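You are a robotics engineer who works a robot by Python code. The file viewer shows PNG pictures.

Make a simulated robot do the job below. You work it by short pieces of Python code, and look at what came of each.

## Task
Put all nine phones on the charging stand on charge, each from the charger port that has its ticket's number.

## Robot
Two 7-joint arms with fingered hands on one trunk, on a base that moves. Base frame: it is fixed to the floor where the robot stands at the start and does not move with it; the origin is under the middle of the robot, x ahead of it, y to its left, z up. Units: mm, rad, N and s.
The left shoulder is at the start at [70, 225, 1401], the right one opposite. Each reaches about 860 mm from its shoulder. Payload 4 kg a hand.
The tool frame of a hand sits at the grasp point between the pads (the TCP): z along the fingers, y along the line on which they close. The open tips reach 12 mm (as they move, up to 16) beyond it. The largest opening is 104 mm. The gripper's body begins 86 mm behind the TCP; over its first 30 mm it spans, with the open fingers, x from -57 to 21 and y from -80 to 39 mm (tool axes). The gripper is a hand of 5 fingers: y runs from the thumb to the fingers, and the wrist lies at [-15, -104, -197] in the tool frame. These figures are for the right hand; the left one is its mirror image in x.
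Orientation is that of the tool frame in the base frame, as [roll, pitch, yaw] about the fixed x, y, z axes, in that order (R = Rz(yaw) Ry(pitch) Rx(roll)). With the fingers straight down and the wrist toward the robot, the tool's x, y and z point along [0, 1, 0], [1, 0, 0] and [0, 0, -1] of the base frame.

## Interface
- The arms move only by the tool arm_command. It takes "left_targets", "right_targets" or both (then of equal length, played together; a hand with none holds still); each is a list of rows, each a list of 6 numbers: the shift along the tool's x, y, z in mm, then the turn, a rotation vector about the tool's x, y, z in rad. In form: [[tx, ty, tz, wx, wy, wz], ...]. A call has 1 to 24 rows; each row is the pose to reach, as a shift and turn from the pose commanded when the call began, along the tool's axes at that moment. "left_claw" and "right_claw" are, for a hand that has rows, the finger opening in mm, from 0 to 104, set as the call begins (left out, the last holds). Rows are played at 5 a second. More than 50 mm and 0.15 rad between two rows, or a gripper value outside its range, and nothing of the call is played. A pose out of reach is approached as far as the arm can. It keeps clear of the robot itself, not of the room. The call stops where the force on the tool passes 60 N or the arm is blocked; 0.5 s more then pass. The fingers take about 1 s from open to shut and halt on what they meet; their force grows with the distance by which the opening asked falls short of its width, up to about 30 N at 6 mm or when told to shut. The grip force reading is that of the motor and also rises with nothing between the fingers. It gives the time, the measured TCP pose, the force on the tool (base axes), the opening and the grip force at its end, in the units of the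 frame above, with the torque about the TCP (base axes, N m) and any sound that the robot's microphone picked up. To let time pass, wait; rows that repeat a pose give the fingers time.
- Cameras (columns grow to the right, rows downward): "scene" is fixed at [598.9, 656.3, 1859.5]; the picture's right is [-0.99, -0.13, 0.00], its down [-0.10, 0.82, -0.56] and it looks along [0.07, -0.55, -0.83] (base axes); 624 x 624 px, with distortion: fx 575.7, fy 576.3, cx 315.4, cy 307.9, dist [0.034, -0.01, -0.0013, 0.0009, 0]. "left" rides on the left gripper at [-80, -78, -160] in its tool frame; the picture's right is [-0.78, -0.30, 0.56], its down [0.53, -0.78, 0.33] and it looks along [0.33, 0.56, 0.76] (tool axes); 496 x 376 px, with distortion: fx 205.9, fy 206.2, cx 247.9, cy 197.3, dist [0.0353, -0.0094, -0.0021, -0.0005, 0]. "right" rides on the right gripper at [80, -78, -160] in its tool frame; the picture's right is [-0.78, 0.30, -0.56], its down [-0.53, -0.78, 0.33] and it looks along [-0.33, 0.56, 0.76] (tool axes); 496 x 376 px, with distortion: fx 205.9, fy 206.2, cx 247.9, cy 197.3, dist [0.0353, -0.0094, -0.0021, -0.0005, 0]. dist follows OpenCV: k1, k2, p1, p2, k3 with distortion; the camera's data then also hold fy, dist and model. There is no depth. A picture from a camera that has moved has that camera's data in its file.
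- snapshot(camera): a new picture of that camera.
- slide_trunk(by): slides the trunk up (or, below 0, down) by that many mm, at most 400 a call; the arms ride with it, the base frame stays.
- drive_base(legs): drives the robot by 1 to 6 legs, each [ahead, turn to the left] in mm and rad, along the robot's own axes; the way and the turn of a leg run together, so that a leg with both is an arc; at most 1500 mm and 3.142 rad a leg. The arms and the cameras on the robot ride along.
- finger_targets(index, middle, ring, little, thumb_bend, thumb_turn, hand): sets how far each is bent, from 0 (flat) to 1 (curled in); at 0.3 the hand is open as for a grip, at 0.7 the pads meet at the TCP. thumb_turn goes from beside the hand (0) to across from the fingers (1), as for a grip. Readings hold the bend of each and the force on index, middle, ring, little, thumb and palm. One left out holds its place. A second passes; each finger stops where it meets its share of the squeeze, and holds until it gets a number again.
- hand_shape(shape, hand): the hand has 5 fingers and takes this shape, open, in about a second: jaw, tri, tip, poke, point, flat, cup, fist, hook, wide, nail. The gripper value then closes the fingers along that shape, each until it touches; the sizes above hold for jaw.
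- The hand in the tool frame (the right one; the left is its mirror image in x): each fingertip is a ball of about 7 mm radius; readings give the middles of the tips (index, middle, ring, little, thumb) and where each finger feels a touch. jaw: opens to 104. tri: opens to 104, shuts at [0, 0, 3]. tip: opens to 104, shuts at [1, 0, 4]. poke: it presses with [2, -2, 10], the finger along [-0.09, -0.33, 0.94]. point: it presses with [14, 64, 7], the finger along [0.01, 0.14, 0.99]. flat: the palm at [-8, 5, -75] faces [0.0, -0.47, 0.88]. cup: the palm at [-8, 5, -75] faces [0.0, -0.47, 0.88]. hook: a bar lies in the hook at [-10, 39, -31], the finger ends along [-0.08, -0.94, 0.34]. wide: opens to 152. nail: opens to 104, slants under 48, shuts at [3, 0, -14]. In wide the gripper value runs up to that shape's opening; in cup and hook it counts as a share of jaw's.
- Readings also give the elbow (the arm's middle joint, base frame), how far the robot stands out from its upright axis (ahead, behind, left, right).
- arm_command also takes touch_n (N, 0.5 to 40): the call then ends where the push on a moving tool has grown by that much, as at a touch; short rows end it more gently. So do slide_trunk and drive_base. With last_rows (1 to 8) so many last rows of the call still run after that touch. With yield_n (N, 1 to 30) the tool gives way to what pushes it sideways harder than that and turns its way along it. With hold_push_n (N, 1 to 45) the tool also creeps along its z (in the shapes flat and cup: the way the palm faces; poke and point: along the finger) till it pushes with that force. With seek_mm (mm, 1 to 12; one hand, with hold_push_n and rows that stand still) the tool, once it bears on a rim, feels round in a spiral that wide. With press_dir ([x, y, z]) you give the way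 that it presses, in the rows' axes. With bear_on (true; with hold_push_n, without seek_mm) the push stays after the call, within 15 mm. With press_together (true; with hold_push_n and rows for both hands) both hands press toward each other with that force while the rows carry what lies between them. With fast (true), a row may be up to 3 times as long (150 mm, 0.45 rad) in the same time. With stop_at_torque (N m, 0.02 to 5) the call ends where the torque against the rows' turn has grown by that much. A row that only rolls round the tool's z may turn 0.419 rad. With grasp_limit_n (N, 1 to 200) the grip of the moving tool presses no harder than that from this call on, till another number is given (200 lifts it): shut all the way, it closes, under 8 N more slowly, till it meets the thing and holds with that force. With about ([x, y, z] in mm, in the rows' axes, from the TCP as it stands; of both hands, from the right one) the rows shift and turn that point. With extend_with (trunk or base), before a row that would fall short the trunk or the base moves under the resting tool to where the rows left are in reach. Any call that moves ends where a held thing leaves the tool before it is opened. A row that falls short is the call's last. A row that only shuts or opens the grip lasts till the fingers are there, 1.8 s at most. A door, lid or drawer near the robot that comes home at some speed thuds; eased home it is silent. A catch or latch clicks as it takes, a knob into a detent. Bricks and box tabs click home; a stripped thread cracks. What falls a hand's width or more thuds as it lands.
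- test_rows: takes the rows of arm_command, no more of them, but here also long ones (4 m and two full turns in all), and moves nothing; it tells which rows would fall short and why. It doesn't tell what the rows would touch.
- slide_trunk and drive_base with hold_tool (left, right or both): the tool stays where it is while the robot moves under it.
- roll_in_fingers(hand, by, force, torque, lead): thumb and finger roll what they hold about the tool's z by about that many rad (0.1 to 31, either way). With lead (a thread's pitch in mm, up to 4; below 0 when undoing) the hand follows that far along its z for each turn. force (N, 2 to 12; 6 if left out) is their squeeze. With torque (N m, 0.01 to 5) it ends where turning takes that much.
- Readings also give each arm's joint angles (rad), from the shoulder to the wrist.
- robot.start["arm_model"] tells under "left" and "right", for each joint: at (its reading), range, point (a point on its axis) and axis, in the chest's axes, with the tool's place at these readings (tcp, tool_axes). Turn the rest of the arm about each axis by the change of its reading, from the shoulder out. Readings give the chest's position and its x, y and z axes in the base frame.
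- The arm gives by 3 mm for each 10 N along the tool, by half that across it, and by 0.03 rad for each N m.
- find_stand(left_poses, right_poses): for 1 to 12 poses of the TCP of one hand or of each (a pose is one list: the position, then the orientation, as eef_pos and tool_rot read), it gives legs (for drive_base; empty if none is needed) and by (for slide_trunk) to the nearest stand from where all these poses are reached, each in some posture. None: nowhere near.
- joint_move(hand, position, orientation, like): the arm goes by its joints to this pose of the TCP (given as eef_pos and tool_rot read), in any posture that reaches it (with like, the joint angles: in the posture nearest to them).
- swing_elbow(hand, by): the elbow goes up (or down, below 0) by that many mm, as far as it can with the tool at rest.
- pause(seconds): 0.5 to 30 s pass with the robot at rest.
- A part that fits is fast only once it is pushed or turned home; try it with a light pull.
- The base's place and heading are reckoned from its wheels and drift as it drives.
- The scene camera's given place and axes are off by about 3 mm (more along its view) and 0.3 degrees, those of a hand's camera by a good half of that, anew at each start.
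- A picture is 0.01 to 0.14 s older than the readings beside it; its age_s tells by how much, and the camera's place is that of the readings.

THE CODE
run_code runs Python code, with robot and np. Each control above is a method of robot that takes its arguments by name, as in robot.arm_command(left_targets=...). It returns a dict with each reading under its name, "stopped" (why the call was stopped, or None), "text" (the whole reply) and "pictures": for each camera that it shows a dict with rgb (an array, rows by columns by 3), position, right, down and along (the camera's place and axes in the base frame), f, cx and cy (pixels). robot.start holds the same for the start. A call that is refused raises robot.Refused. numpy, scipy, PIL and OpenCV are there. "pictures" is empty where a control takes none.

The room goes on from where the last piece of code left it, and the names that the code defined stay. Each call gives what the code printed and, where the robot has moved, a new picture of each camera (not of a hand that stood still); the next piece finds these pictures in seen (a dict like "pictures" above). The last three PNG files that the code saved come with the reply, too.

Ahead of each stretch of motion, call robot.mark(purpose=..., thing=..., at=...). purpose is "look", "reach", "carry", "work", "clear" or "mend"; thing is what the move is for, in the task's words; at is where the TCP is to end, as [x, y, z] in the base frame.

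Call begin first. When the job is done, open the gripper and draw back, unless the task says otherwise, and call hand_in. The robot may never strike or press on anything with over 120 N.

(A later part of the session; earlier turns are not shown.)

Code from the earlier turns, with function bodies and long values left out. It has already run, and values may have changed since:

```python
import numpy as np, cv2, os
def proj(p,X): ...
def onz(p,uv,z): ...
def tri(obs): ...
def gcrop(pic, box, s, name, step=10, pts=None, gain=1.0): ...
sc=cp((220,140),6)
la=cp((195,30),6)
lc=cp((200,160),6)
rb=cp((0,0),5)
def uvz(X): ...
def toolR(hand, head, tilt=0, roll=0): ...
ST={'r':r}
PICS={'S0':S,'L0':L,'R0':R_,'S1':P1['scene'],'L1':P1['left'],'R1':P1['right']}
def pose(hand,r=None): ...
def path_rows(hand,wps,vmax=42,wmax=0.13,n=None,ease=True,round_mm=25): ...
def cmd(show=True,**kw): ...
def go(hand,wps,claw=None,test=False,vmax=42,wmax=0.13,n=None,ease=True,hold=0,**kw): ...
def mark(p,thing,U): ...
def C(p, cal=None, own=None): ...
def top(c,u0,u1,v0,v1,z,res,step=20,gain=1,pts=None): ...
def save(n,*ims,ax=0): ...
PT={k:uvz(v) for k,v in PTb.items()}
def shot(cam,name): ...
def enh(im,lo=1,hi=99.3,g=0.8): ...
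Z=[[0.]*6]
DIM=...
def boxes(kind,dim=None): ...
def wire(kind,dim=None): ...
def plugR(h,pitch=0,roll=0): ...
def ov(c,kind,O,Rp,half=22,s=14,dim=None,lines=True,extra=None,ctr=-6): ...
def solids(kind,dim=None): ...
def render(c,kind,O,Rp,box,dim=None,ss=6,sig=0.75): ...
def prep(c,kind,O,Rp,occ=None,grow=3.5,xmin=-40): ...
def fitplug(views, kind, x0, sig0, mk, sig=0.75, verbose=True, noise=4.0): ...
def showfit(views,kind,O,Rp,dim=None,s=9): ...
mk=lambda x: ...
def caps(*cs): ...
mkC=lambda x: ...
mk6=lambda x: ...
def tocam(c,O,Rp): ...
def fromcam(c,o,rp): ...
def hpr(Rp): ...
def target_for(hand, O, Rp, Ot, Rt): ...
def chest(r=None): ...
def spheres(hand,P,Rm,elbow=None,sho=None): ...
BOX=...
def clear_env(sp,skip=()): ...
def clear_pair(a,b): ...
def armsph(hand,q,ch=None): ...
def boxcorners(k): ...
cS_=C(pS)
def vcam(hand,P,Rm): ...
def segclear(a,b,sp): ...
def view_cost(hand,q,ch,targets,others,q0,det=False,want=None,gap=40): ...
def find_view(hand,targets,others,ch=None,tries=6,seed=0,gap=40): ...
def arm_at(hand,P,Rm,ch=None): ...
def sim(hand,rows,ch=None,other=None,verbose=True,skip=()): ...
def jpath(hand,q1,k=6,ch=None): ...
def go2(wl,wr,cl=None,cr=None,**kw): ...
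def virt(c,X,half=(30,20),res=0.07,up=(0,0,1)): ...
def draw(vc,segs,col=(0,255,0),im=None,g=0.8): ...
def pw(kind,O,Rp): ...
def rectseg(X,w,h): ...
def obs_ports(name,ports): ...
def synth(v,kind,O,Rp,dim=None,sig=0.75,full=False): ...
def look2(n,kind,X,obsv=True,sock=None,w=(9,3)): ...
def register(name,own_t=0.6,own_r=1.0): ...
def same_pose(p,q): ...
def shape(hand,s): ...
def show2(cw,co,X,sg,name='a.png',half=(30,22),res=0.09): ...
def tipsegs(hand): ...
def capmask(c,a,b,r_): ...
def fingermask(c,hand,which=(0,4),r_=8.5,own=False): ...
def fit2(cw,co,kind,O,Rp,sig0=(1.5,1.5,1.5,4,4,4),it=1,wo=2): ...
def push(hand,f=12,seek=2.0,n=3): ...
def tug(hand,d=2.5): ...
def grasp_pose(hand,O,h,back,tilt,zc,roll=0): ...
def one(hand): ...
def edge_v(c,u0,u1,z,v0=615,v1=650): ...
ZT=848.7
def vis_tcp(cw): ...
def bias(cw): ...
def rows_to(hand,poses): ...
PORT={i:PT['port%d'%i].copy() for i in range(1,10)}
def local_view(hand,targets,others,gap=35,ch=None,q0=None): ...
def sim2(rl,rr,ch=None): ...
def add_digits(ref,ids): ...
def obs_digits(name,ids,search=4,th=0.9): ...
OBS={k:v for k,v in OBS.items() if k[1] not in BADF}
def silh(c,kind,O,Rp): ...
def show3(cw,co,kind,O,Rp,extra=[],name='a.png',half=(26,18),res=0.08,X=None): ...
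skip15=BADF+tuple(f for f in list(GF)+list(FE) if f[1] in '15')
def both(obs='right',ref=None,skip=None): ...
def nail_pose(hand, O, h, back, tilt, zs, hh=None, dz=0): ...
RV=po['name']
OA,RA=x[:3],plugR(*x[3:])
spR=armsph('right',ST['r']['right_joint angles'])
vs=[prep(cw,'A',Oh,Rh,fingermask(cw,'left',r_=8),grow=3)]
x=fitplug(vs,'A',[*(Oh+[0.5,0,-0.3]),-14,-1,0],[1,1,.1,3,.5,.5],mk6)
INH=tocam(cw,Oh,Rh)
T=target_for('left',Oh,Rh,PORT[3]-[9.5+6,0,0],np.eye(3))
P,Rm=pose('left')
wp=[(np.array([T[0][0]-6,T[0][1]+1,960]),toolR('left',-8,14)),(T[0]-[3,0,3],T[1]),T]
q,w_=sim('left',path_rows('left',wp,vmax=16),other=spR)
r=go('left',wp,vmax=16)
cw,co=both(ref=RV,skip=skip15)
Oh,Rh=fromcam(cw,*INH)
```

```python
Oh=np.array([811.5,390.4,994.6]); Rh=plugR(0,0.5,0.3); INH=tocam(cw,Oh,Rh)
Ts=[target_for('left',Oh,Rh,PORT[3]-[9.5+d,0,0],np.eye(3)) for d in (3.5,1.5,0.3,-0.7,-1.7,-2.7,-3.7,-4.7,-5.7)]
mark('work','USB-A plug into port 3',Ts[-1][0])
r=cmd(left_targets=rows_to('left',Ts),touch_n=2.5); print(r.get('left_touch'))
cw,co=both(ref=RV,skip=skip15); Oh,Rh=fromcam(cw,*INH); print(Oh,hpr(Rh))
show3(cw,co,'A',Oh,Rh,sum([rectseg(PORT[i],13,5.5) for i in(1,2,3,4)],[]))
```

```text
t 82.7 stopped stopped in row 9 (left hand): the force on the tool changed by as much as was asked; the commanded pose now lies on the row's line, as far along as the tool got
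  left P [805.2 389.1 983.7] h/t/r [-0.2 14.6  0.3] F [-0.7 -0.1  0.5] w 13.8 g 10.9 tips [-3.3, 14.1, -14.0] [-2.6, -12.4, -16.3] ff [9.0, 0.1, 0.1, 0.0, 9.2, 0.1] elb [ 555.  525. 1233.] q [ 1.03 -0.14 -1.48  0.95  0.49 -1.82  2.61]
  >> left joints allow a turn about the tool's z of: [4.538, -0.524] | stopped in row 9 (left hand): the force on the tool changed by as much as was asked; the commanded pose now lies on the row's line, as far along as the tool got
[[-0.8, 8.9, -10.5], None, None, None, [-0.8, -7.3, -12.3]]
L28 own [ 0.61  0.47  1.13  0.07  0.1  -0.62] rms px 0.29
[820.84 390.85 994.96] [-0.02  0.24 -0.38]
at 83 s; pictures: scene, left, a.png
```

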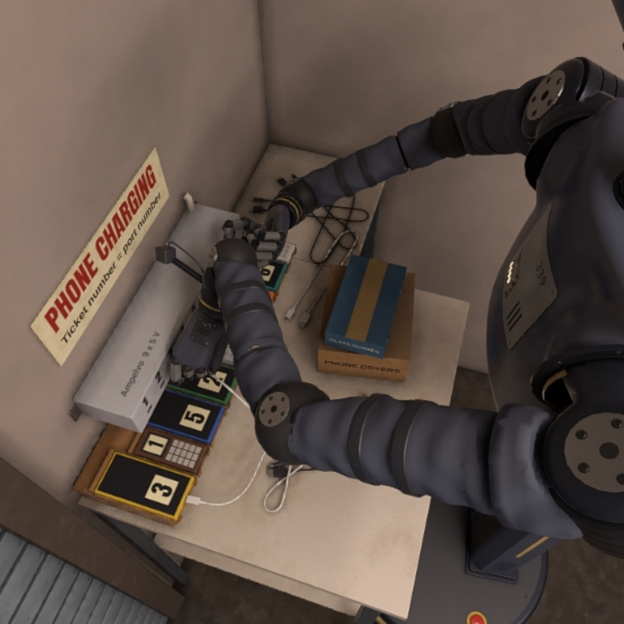

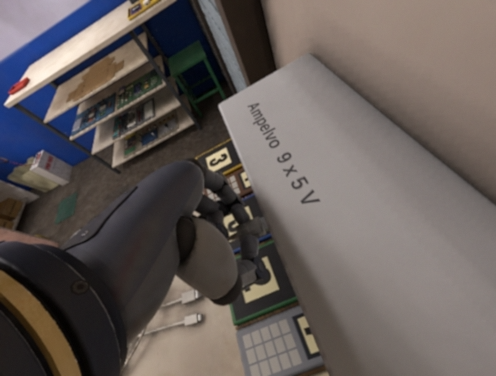

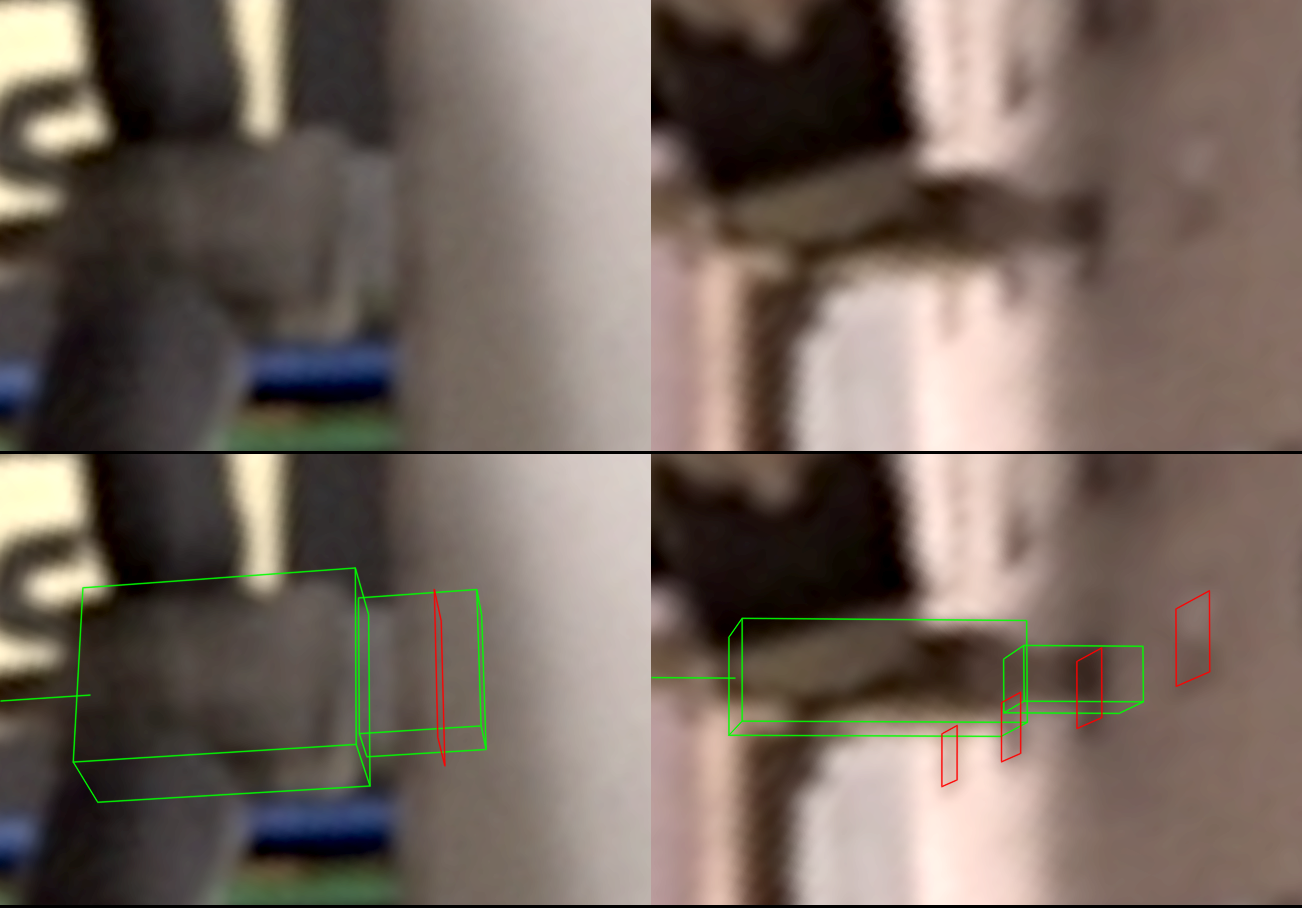

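```python
def step(hand,d,n=2,hold=2,**kw):
    P,Rm=pose(hand); rows=path_rows(hand,[(P+np.array(d,float),Rm)],n=n,ease=False); rows+=[rows[-1]]*hold
    r=cmd(show=False,**{hand+'_targets':rows},**kw)
    F=uvz(r.get(hand+'_mean force',r[hand+'_force'])); heard=[l for l in r['text'].split('\n') if 'heard' in l]
    print(' P',pose(hand)[0].round(1),'F',F.round(1),'w',r[hand+'_width'],'ff',r[hand+'_finger forces'][0],'touch',r.get(hand+'_touch',[None]*5)[0],r.get(hand+'_touch',[None]*5)[4],heard,r['stopped']); return r,F,heard
for i in range(3):
    r,F,heard=step('left',[2,0,0])
    if heard or r['stopped'] or F[0]<-7: break
cw,co=both(ref=RV,skip=skip15); Oh,Rh=fromcam(cw,*INH); print(Oh,hpr(Rh))
show3(cw,co,'A',Oh,Rh,sum([rectseg(PORT[i],13,5.5) for i in(3,)],[]))
```

```text
P [806.4 389.6 983.2] F [-3.8  0.9 -0. ] w 13.1 ff 12.7 touch [0.3, 9.4, -11.0] [-1.0, -6.2, -10.6] [] None
 P [807.  389.5 982.7] F [-6.2  0.8 -0.6] w 13.0 ff 13.3 touch [0.0, 9.3, -11.2] [-0.9, -6.7, -11.2] [] None
 P [808.1 389.3 983.3] F [-7.3  0.8 -0.1] w 13.0 ff 13.3 touch [0.6, 10.0, -10.3] [-0.8, -7.0, -10.9] [] None
L29 own [-0.02 -0.14  0.4   1.09  0.16  0.48] rms px 0.48
[823.14 391.26 993.88] [ 0.09  0.11 -0.41]
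at 86 s; pictures: scene, a.png
```

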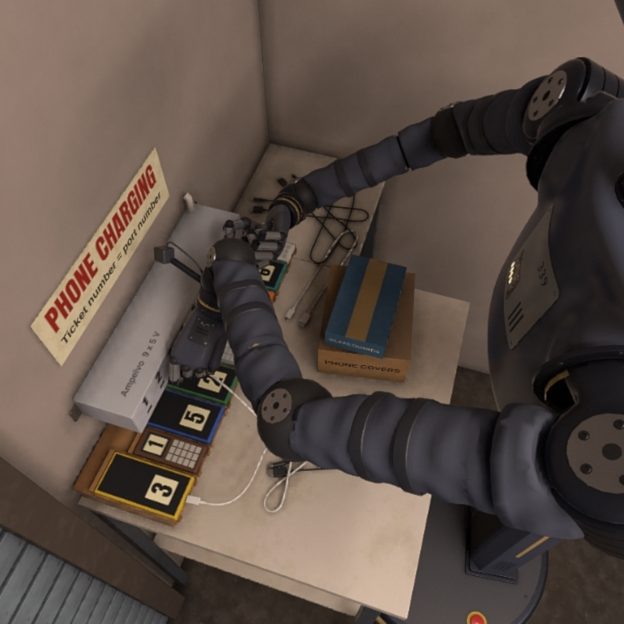

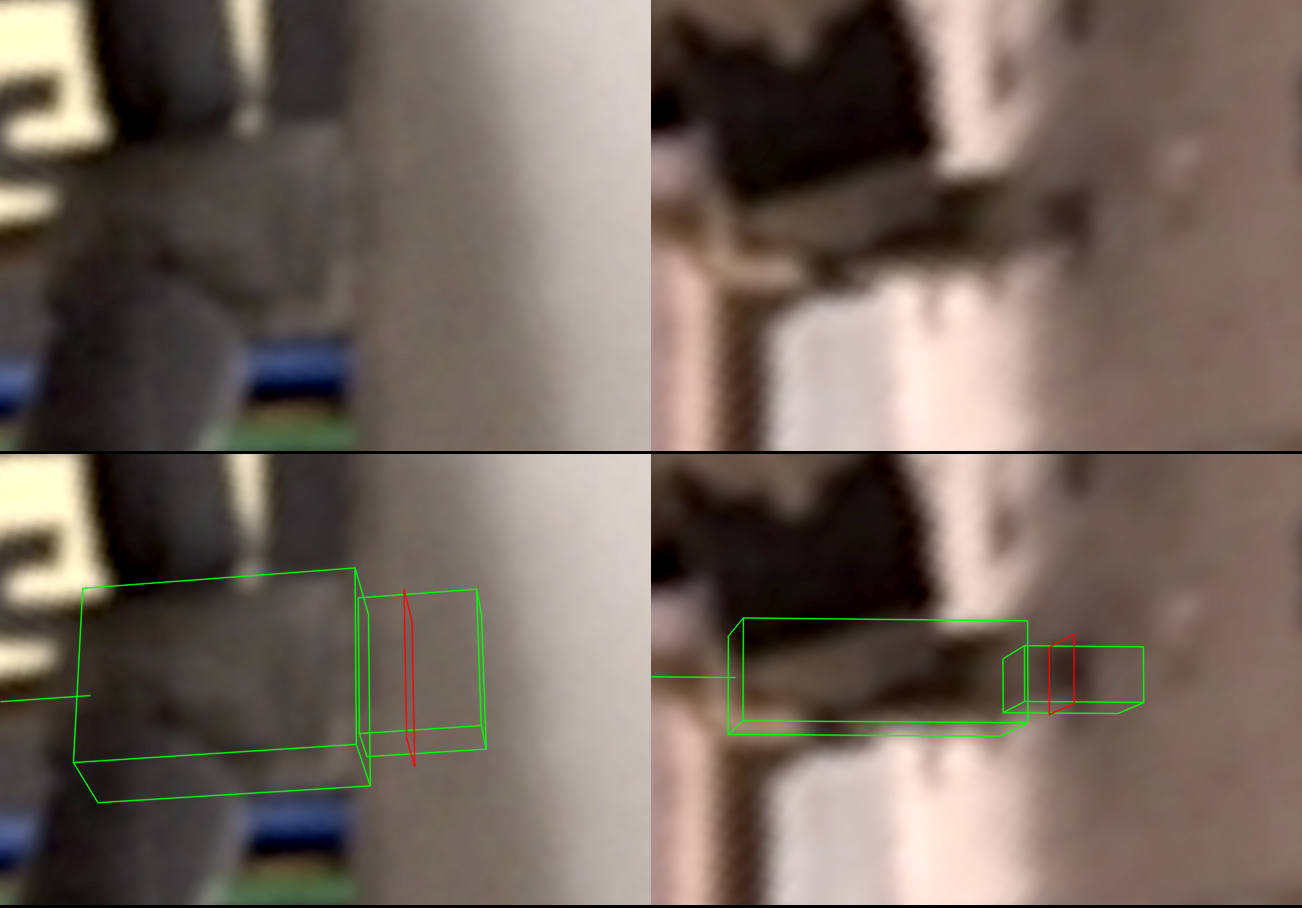

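```python
for i in range(4):
    r,F,heard=step('left',[2,0,0.1])
    if heard or r['stopped'] or F[0]<-12: break
cw,co=both(ref=RV,skip=skip15); Oh,Rh=fromcam(cw,*INH); print(Oh,hpr(Rh))
show3(cw,co,'A',Oh,Rh,sum([rectseg(PORT[i],13,5.5) for i in(3,)],[]))
```

```text
P [809.2 389.7 983.1] F [-7.9  1.2 -0.7] w 12.7 ff 14.6 touch [-3.3, 10.3, -12.1] [0.3, -6.4, -13.5] [] None
 P [810.5 389.8 984.3] F [-10.5   1.8  -1.3] w 12.7 ff 15.5 touch [-1.9, 9.9, -12.0] [-0.9, -5.6, -12.4] [] None
 P [815.7 389.4 983.4] F [-9.3  1.8 -0.8] w 12.8 ff 15.4 touch [-2.7, 10.3, -11.9] [-0.6, -5.6, -13.8] ['heard: snap'] None
L30 own [-0.34  0.05  0.78 -0.17  0.24  0.56] rms px 0.07
[829.95 391.25 994.71] [ 0.09  0.12 -0.53]
at 88 s; pictures: scene, left, a.png
```

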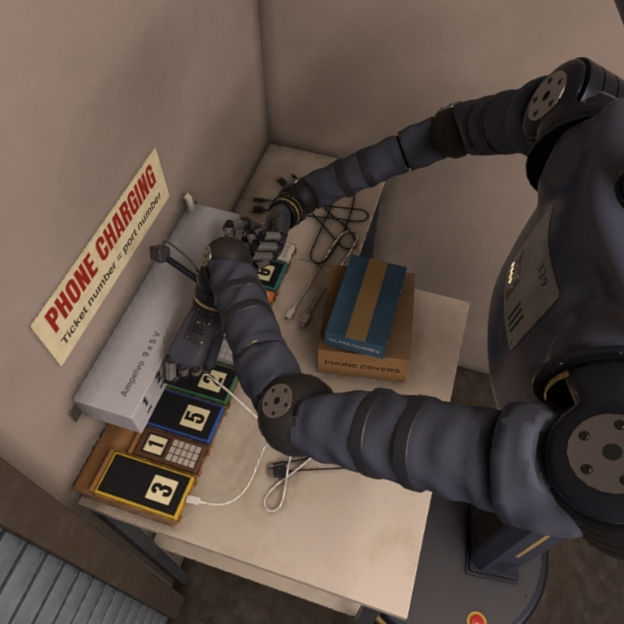

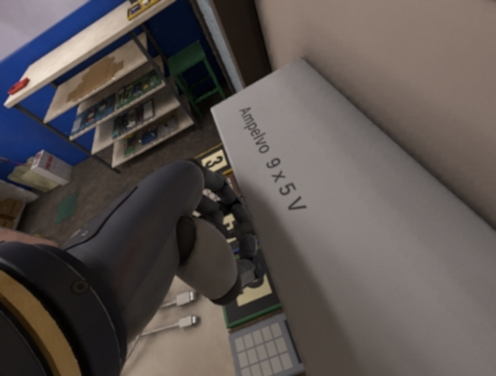

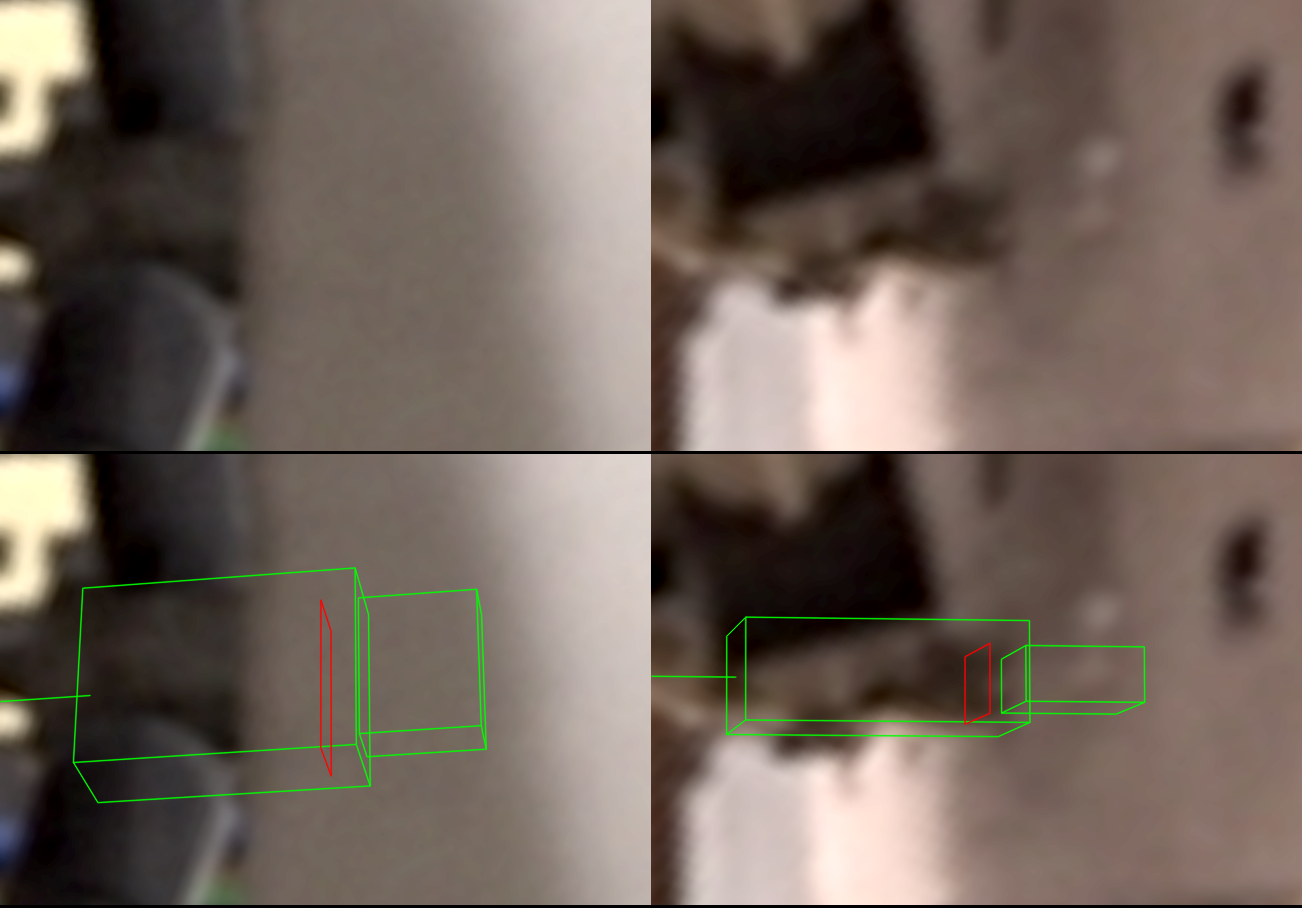

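```python
mark('work','light pull on the plug in port 3',pose('left')[0]-[6,0,0])
r,F,heard=step('left',[-7,0,0],n=4)
```

```text
P [811.4 389.5 982.6] F [-0.1 -0.  -0.7] w 13.1 ff 5.7 touch [-2.0, 8.6, -13.2] [-4.0, -6.9, -15.3] [] None
at 90 s; pictures: scene
```

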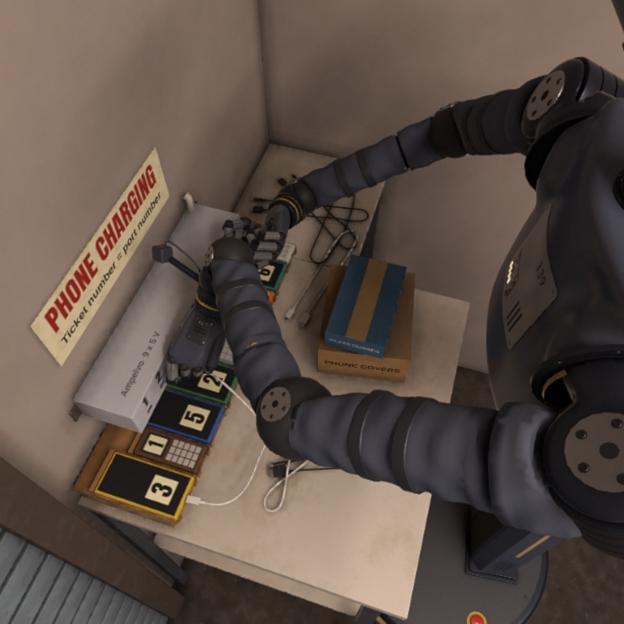

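```python
r,F,heard=step('left',[-2,0,0],n=2)
```

```text
P [810.8 388.1 983.2] F [ 3.9 -1.  -1.1] w 13.1 ff 11.9 touch [-1.6, 9.2, -10.6] [-4.0, -7.0, -12.3] [] None
at 91 s; pictures: scene
```

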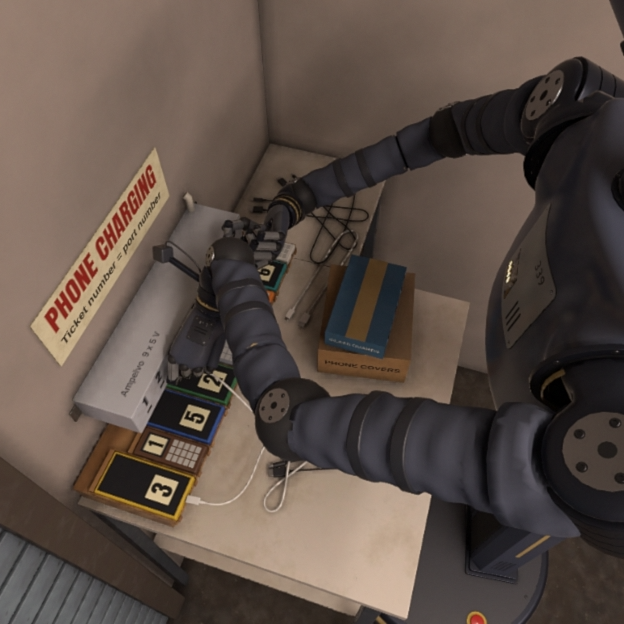

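```python
P,Rm=pose('left'); Pr,Rr=pose('right')
mark('clear','USB-A plug in port 3',P)
r=cmd(left_targets=path_rows('left',[(P+[1.5,0,0],Rm)],n=1),left_claw=30,show=False)
wl=[(P+[-6,0,14],Rm),(P+[-40,-3,30],Rm),(np.array([690,365,985.]),toolR('left',-6,8)),(np.array([655,352,935.]),toolR('left',-6,5))]
wr=[(Pr+[-15,-55,25],Rr)]
rl=path_rows('left',wl,vmax=32); rr=path_rows('right',wr,n=5); rr+=[rr[-1]]*(len(rl)-len(rr)); w_=sim2(rl,rr)
assert min(v[0] for k,v in w_.items() if 'ik' not in k)>5
mark('reach','phone plug of the second white cable',wl[-1][0])
r=cmd(left_targets=rl,right_targets=rr,left_claw=52)
cw=one('left'); ps_=shot('scene','S7')
save('b.png',top(C(ps_),380,760,280,640,852,0.55),top(cw,380,760,280,640,852,0.55),ax=1)
gcrop(cw,(0,0,496,376),2.8,'a.png',step=20,gain=1.3)
```

```text
8 rows {'l:charger': (14.5, 0), 'l:ik': (-0.2, 2), 'r:stand': (31.8, 0), 'r:charger': (33.9, 0), 'r:ik': (-0.1, 0)} [ 0.93 -0.07 -1.7   1.32  0.69 -1.96  2.84] [ 0.37  0.93 -0.82  1.31 -0.04  1.26 -1.03]
t 94.1 stopped None
  left P [655.5 352.6 932.3] h/t/r [-5.7  5.   0.3] F [-0.2  0.8  0. ] w 51.7 g 0.1 tips [0.1, 32.7, -11.3] [-0.2, -33.8, -11.1] ff [0.0, 0.0, 0.0, 0.0, 0.0, 0.0] elb [ 534.  544. 1198.] q [ 0.92 -0.07 -1.68  1.32  0.66 -1.97  2.83]
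  right P [ 782.3  152.2 1128. ] h/t/r [-141.  -117.8    8.6] F [ 0.  -0.1  0.2] w 19.8 g 0.0 tips [2.9, 16.8, -14.7] [1.9, -17.6, -14.3] ff [0.1, 0.0, 0.1, 0.0, 0.0, 0.0] elb [ 449. -131. 1211.] q [ 0.37  0.93 -0.82  1.31 -0.04  1.26 -1.03]
  >> left joints allow a turn about the tool's z of: [5.236, -0.175] | right joints allow a turn about the tool's z of: [4.712, -2.443]
L31 own [ 0.08  0.52  0.24  3.01 -0.11  1.21] rms px 1.06
at 94 s; pictures: scene, right, left, b.png, a.png
```

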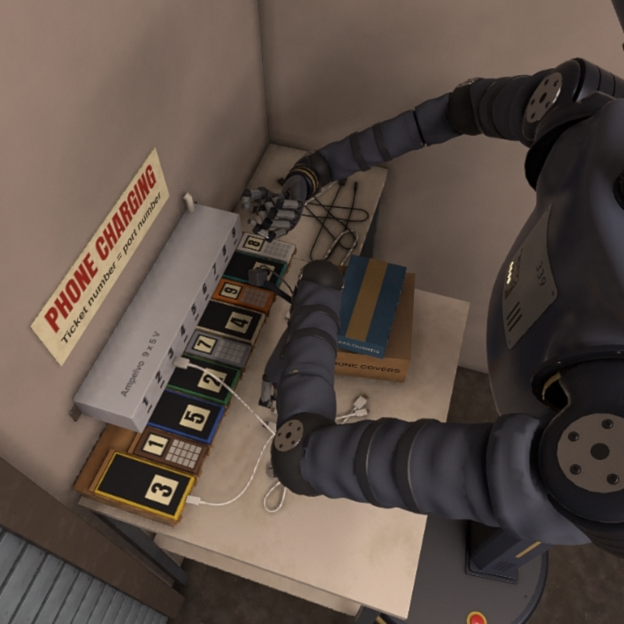

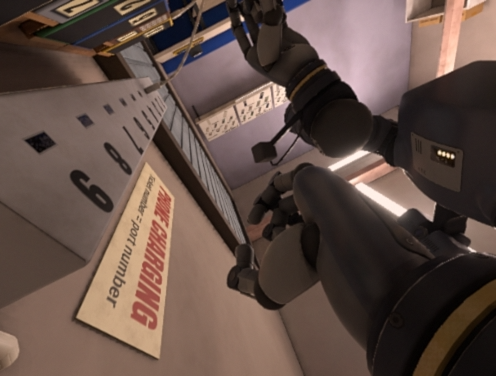

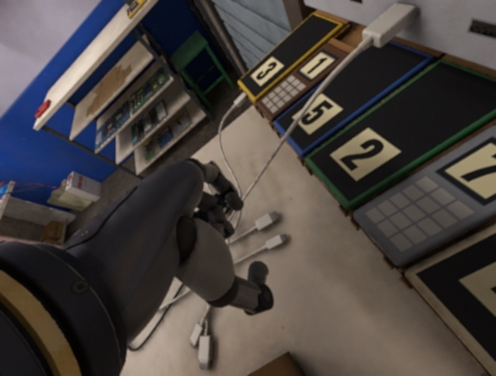

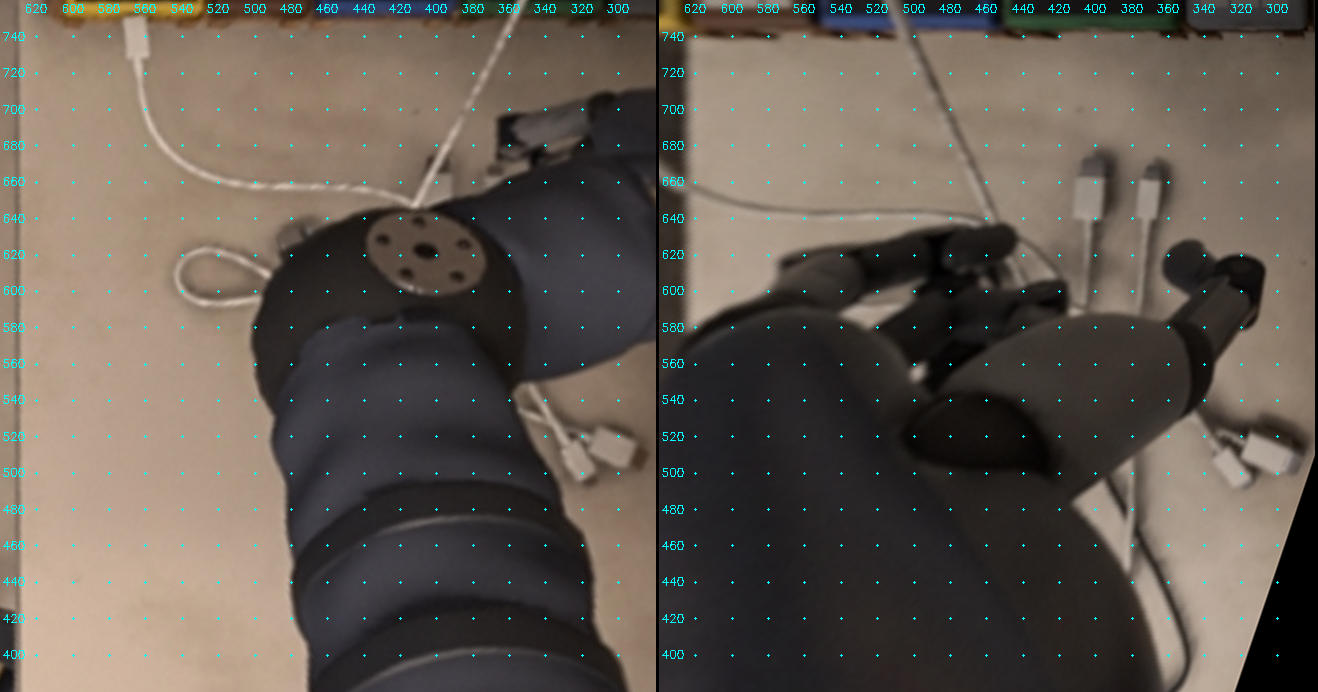

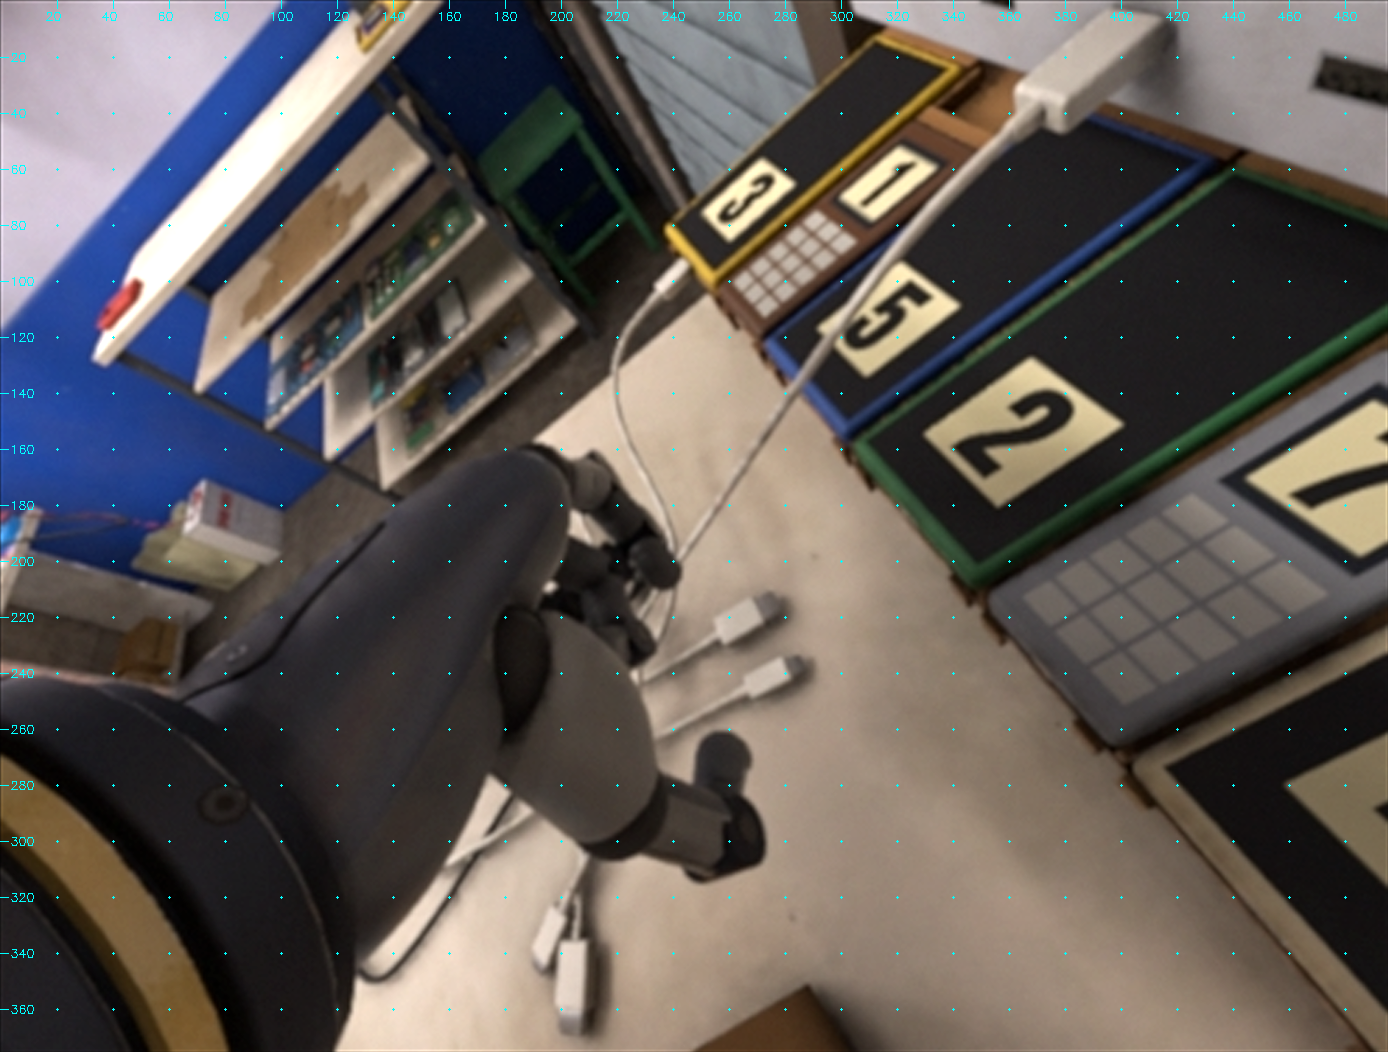

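```python
def regclean(name,thr=0.6):
    # drop outlying matches, then register again
    for _ in range(4):
        fs=[f for (k,f) in OBS if k==name]
        if len(fs)<3: break
        c=C(PICS[name]); e=np.linalg.norm(proj(c,np.array([PT[f] for f in fs]))-np.array([OBS[(name,f)] for f in fs]),axis=1)
        if e.max()<thr: break
        for f,v in zip(fs,e):
            if v>max(thr,0.6*e.max()): OBS.pop((name,f))
        register(name)
    return C(PICS[name])
cw=regclean('L31')
def fit_flat(c,kind,O,h,zs=None,occ=None,sig=(2.5,2.5,6),show=None):
    z=(ZT if zs is None else zs)+DIM[kind]['body'][2]/2; x=np.array([O[0],O[1],z,h,0,0.])
    for it in range(2):
        vs=[prep(c,kind,x[:3],plugR(x[3]),occ,grow=3)]
        x=fitplug(vs,kind,x,[sig[0],sig[1],.02,sig[2],.05,.05],mk6,verbose=it==1)
    return x[:3],plugR(x[3])
O2s,R2s=fit_flat(cw,'C',[662,368],-6); O2A,R2A=fit_flat(cw,'A',[663,400],-3)
def showtop(c,items,u0,u1,v0,v1,z=None,res=0.2,name='a.png',extra=[]):
    z=ZT+6 if z is None else z
    im=np.ascontiguousarray(enh(top(c,u0,u1,v0,v1,z,res,step=0))); im2=im.copy()
    f=lambda X:(lambda q:(int((v1-q[1])/res*16),int((u1-q[0])/res*16)))(onz(c,proj(c,X)[0],z))
    for kind,O,Rp in items:
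        for a,b in silh(c,kind,O,Rp): cv2.line(im,f(a),f(b),(0,255,0),1,cv2.LINE_AA,4)
    for a,b in extra: cv2.line(im,f(a),f(b),(255,0,0),1,cv2.LINE_AA,4)
    for v in range(int(v0//10+1)*10,int(v1),10):
        X=int(round((v1-v)/res))
        if v%20==0: cv2.putText(im2,str(v),(X-12,12),0,0.38,(0,255,255),1)
        for u in range(int(u0//10+1)*10,int(u1),10): cv2.circle(im2,(X,int(round((u1-u)/res))),1,(0,255,255),-1)
    for u in range(int(u0//10+1)*10,int(u1),10): cv2.putText(im2,str(u),(2,int((u1-u)/res)+4),0,0.38,(0,255,255),1)
    save(name,im2,im,ax=1)
showtop(cw,[('C',O2s,R2s),('A',O2A,R2A)],600,700,330,450)
gap=(O2s+O2A)/2+[-11,0,0]+[0,-0.5,0]; print(gap)
spR=armsph('right',ST['r']['right_joint angles'])
for tilt in (-15,-10,0):
    Rg=toolR('left',-6,tilt); Pg=np.array([gap[0],gap[1],ZT+9])-Rg@np.array([0,41,2.]); q,e,sp=arm_at('left',Pg,Rg); d=clear_env(sp)
    print(tilt,Pg.round(1),q.round(2),round(e,1),{k:round(v) for k,v in d.items() if v<40},round(clear_pair(sp,spR)))
Pg,Rg=nail_pose('left',O2s,-6,14,0,ZT-2); q,e,sp=arm_at('left',Pg,Rg); d=clear_env(sp); print(Pg,q,e,{k:round(v) for k,v in d.items() if v<40})
print('blue corner',onz(cS_,[sc(632,1150)],982), onz(C(PICS['S0']),sc(632,1150),982), tri([(C(PICS['S0']),sc(632,1150)),(C(PICS['L0']),lc(690,206))]))
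print('brown corner',onz(cw,(288,352),936),onz(C(PICS['S0']),(318,346),936))
```

```text
L31 own [0.12 0.55 0.22 2.98 0.11 0.56] rms px 0.20
 fit [661.74 368.85 851.85  -8.3    0.    -0.01] sd [0.09 0.09 0.02 0.32 0.05 0.05] rms 4.7
 fit [663.71 400.68 852.7   -5.31  -0.02   0.01] sd [0.1  0.1  0.02 0.34 0.05 0.05] rms 4.1
[651.73 384.26 852.27]
-15 [648.  343.4 859.6] [ 0.85 -0.32 -1.69  0.66  0.81 -1.79  2.42] 0.1 {'table': 15, 'stand': 39, 'charger': 40, 'blue': 22, 'brown': 28} 45
-10 [647.8 343.5 859.7] [ 0.84 -0.26 -1.7   0.8   0.76 -1.8   2.53] 0.1 {'table': 15, 'blue': 13, 'brown': 21} 56
0 [647.4 343.5 859.7] [ 0.82 -0.18 -1.73  1.    0.66 -1.79  2.72] 0.0 {'table': 16, 'blue': 0, 'brown': 11} 78
[647.94 371.51 842.2 ] [ 0.81 -0.12 -1.75  1.02  0.65 -1.75  2.72] 0.025764124427719484 {'table': -2, 'blue': 11, 'brown': 13}
blue corner [601.39 250.21 982.  ] [601.91 250.16 982.  ] (array([601.96, 249.48, 980.65]), array([ 0.1,  0.1, -0. , -0.1]))
brown corner [645.27 266.28 936.  ] [612.13 257.4  936.  ]
at 94 s; pictures: a.png
```

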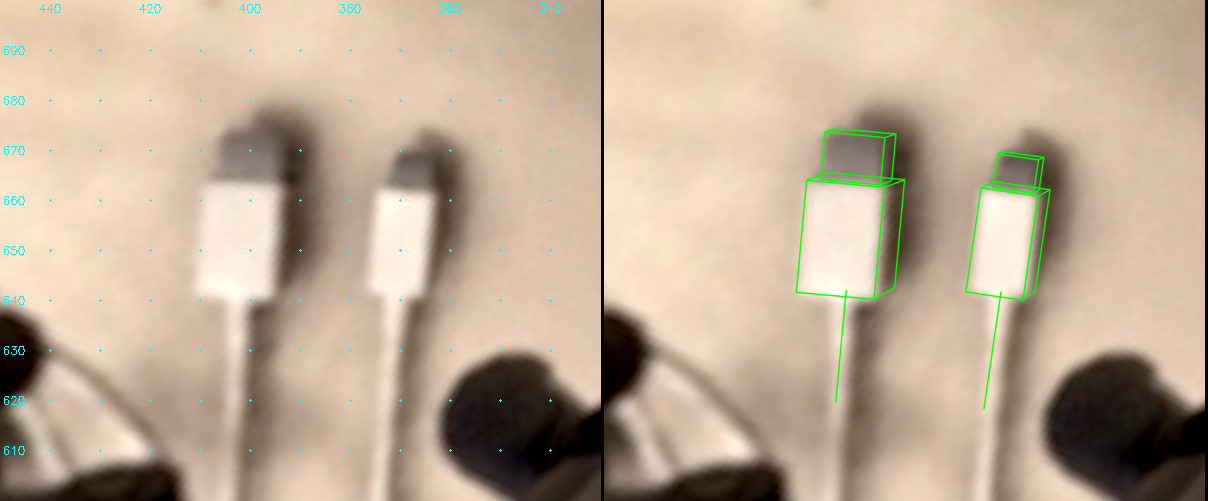

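```python
c0=C(PICS['S0'])
gcrop(c0,(305,245,430,390),7,'a.png',step=10,gain=1.4)
print('bottom FL,RL',onz(c0,[(317.8,372),(404.5,381.5)],ZT))
print('top FR (tri)',tri([(c0,sc(668,752)),(C(PICS['L0']),la(1190,742)),(C(PICS['R0']),rb(415,735))]))
print('blue FR',tri([(c0,sc(790,688)),(C(PICS['L0']),la(1250,760)),(C(PICS['R0']),rb(298,735))]))
print('brown bottom right',onz(C(PICS['R0']),[(84,168),(11,234)],ZT))
```

```text
bottom FL,RL [[609.24 265.35 848.7 ]
 [442.75 233.54 848.7 ]]
top FR (tri) (array([644.12,  68.95, 937.65]), array([-0. , -0.6, -0.9, -0.1, -0.2,  0.8]))
blue FR (array([604.43,  66.6 , 982.82]), array([ 0.1, -0.3, -0.4,  0. ,  0. ,  0.2]))
brown bottom right [[643.65  69.52 848.7 ]
 [478.71  41.02 848.7 ]]
at 94 s; pictures: a.png
```

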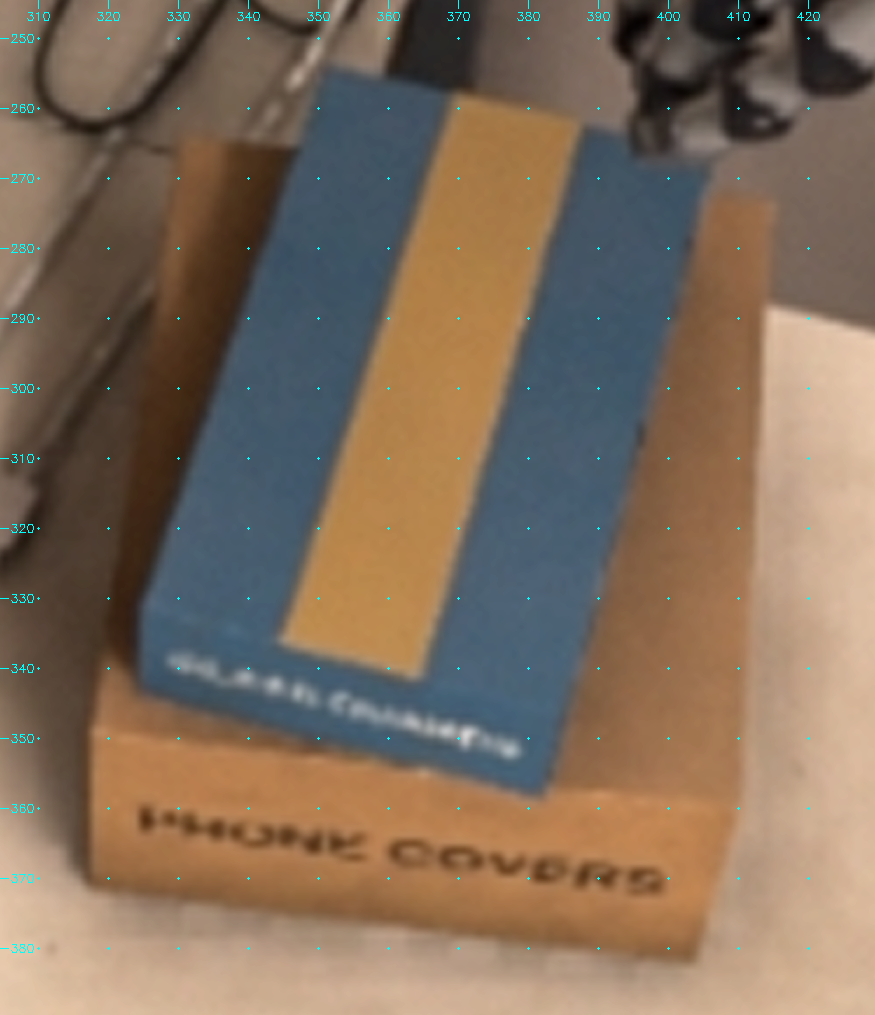

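```python
BOX['brown']=([543.7,152,893.5],[85,100,44.5],10.2); BOX['blue']=([547,158,960],[56,92,22],0.7)
BOX['table']=([643,320,ZT-15],[288,308,15],0); BOX['stand']=([832,311,882],[97,302,31.5],0)
b=bias(cw); print(b)
Rg=toolR('left',-7,-4); Pgap=np.array([650.5,385.3,ZT+9])-Rg@np.array([0,41,2.])+b
wp=[(Pgap+[0,0,16],Rg)]
q,w_=sim('left',path_rows('left',wp),other=spR); assert w_['blue'][0]>8
mark('reach','phone plug of the second white cable',Pgap)
r=go('left',wp,claw=70,n=4)
cw=one('left'); cw=regclean(cw['name'])
P,Rm=vis_tcp(cw); t=np.array(r['left_fingertips'])[[0,4]]@Rm.T+P; print(t)
O2s,R2s=fit_flat(cw,'C',O2s,-7,occ=fingermask(cw,'left'))
showtop(cw,[('C',O2s,R2s),('A',O2A,R2A)],600,700,330,450,extra=tipsegs('left'))
```

```text
[ 0.55 -0.89 -0.75]
left 3 rows; q [ 0.85 -0.18 -1.71  1.01  0.71 -1.84  2.66] {'table': (31.1, 2), 'blue': (15.7, 2), 'brown': (29.9, 2), 'ikerr': (-0.1, 1)}
t 95.4 stopped None
  left P [644.9 343.2 877.1] h/t/r [-7.4 -4.  -0.1] F [ 0.8 -0.4 -0.2] w 70.2 g 0.0 tips [-0.8, 42.1, 1.9] [0.5, -43.0, 1.6] ff [0.0, 0.0, 0.1, 0.0, 0.0, 0.0] elb [ 514.  509. 1178.] q [ 0.81 -0.18 -1.64  1.02  0.62 -1.87  2.62]
  >> left joints allow a turn about the tool's z of: [4.363, -0.175]
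L32 own [ 0.49  0.69 -0.18  2.7   1.64  2.47] rms px 1.47
L32 own [ 0.79  0.68 -0.54  1.65  1.17  0.72] rms px 0.23
[[650.86 384.02 875.31]
 [638.67 299.79 875.66]]
 fit [661.07 368.11 851.85  -7.94  -0.    -0.  ] sd [0.07 0.08 0.02 0.27 0.05 0.05] rms 4.5
at 95 s; pictures: scene, left, a.png
```

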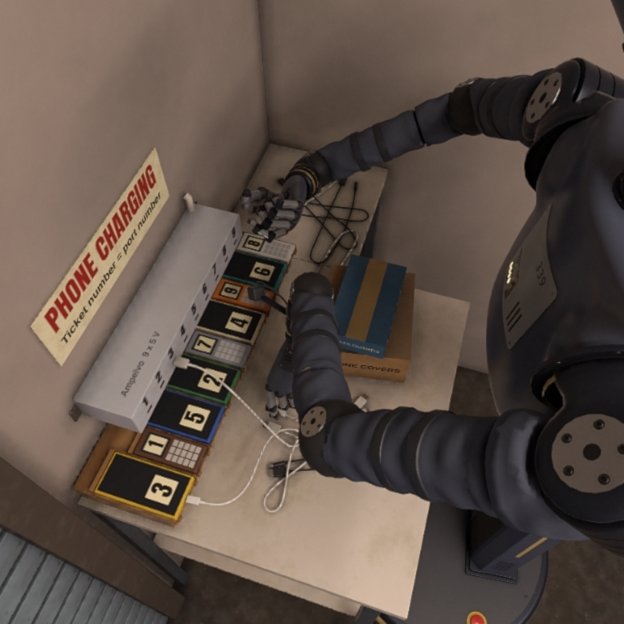

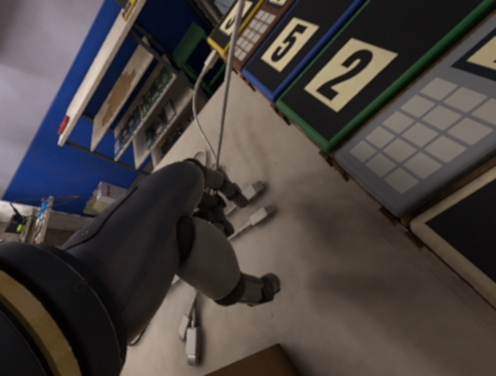

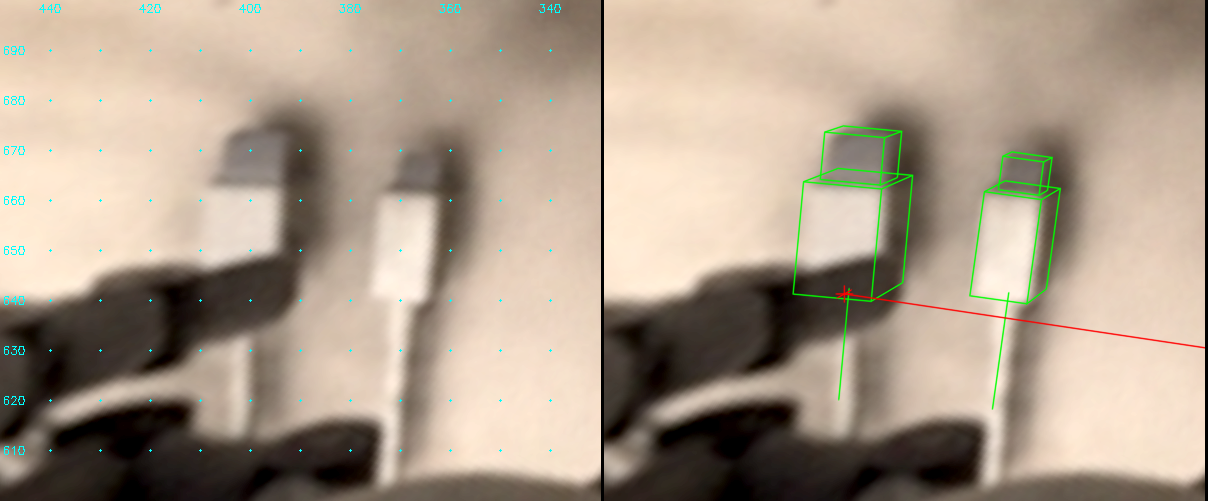

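```python
P,Rm=pose('left'); b=bias(cw)
Pg,Rg=nail_pose('left',O2s,-8,13.5,0,ZT-2); Pg=Pg+b
P1_=P+[0,0.3,-16.8]; P2_=np.array([Pg[0]+1.5,Pg[1]-3,P1_[2]])
mark('reach','phone plug of the second white cable',Pg)
r=go('left',[(P1_,Rm),(P2_,Rg)],vmax=6,wmax=0.03,touch_n=4)
assert r['stopped'] is None
r=cmd(left_targets=rows_to('left',[(P2_+[0,1.5,1],Rg),(Pg+[0,0,14],Rg),(Pg+[0,0,8],Rg),(Pg+[0,0,5],Rg)]),left_claw=22)
cw=one('left'); cw=regclean(cw['name'])
O2s,R2s=fit_flat(cw,'C',O2s,-7,occ=fingermask(cw,'left'))
showtop(cw,[('C',O2s,R2s)],600,700,330,450,extra=tipsegs('left'))
```

```text
t 97.7 stopped None
  left P [651.4 369.4 860.9] h/t/r [-7.8  0.2 -0. ] F [0.1 0.1 0.2] w 70.3 g 0.1 tips [-0.8, 42.1, 1.9] [1.1, -43.3, 2.2] ff [0.3, 0.1, 0.0, 0.1, 0.0, 0.0] elb [ 500.  533. 1165.] q [ 0.77 -0.09 -1.63  1.1   0.51 -1.83  2.65]
  >> left joints allow a turn about the tool's z of: [4.712, -0.524]
t 99.0 stopped None
  left P [647.  372.6 846.1] h/t/r [-7.8  0.2 -0. ] F [ 0.4 -0.2  0.1] w 25.8 g 6.2 tips [-3.2, 17.4, -13.4] [-2.0, -20.5, -15.7] ff [0.0, 0.1, 0.1, 0.1, 0.1, 0.0] elb [ 496.  531. 1159.] q [ 0.75 -0.09 -1.64  1.07  0.5  -1.8   2.65]
  >> left joints allow a turn about the tool's z of: [4.712, -0.524]
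L33 own [ 0.48  0.12 -0.15  2.28 -0.53 -0.52] rms px 0.32
L33 own [ 0.17  0.01 -0.37  1.46  0.14  0.31] rms px 0.24
 fit [662.57 368.99 851.85  -4.3    0.    -0.01] sd [0.16 0.13 0.02 0.73 0.05 0.05] rms 2.1
at 99 s; pictures: scene, left, a.png
```

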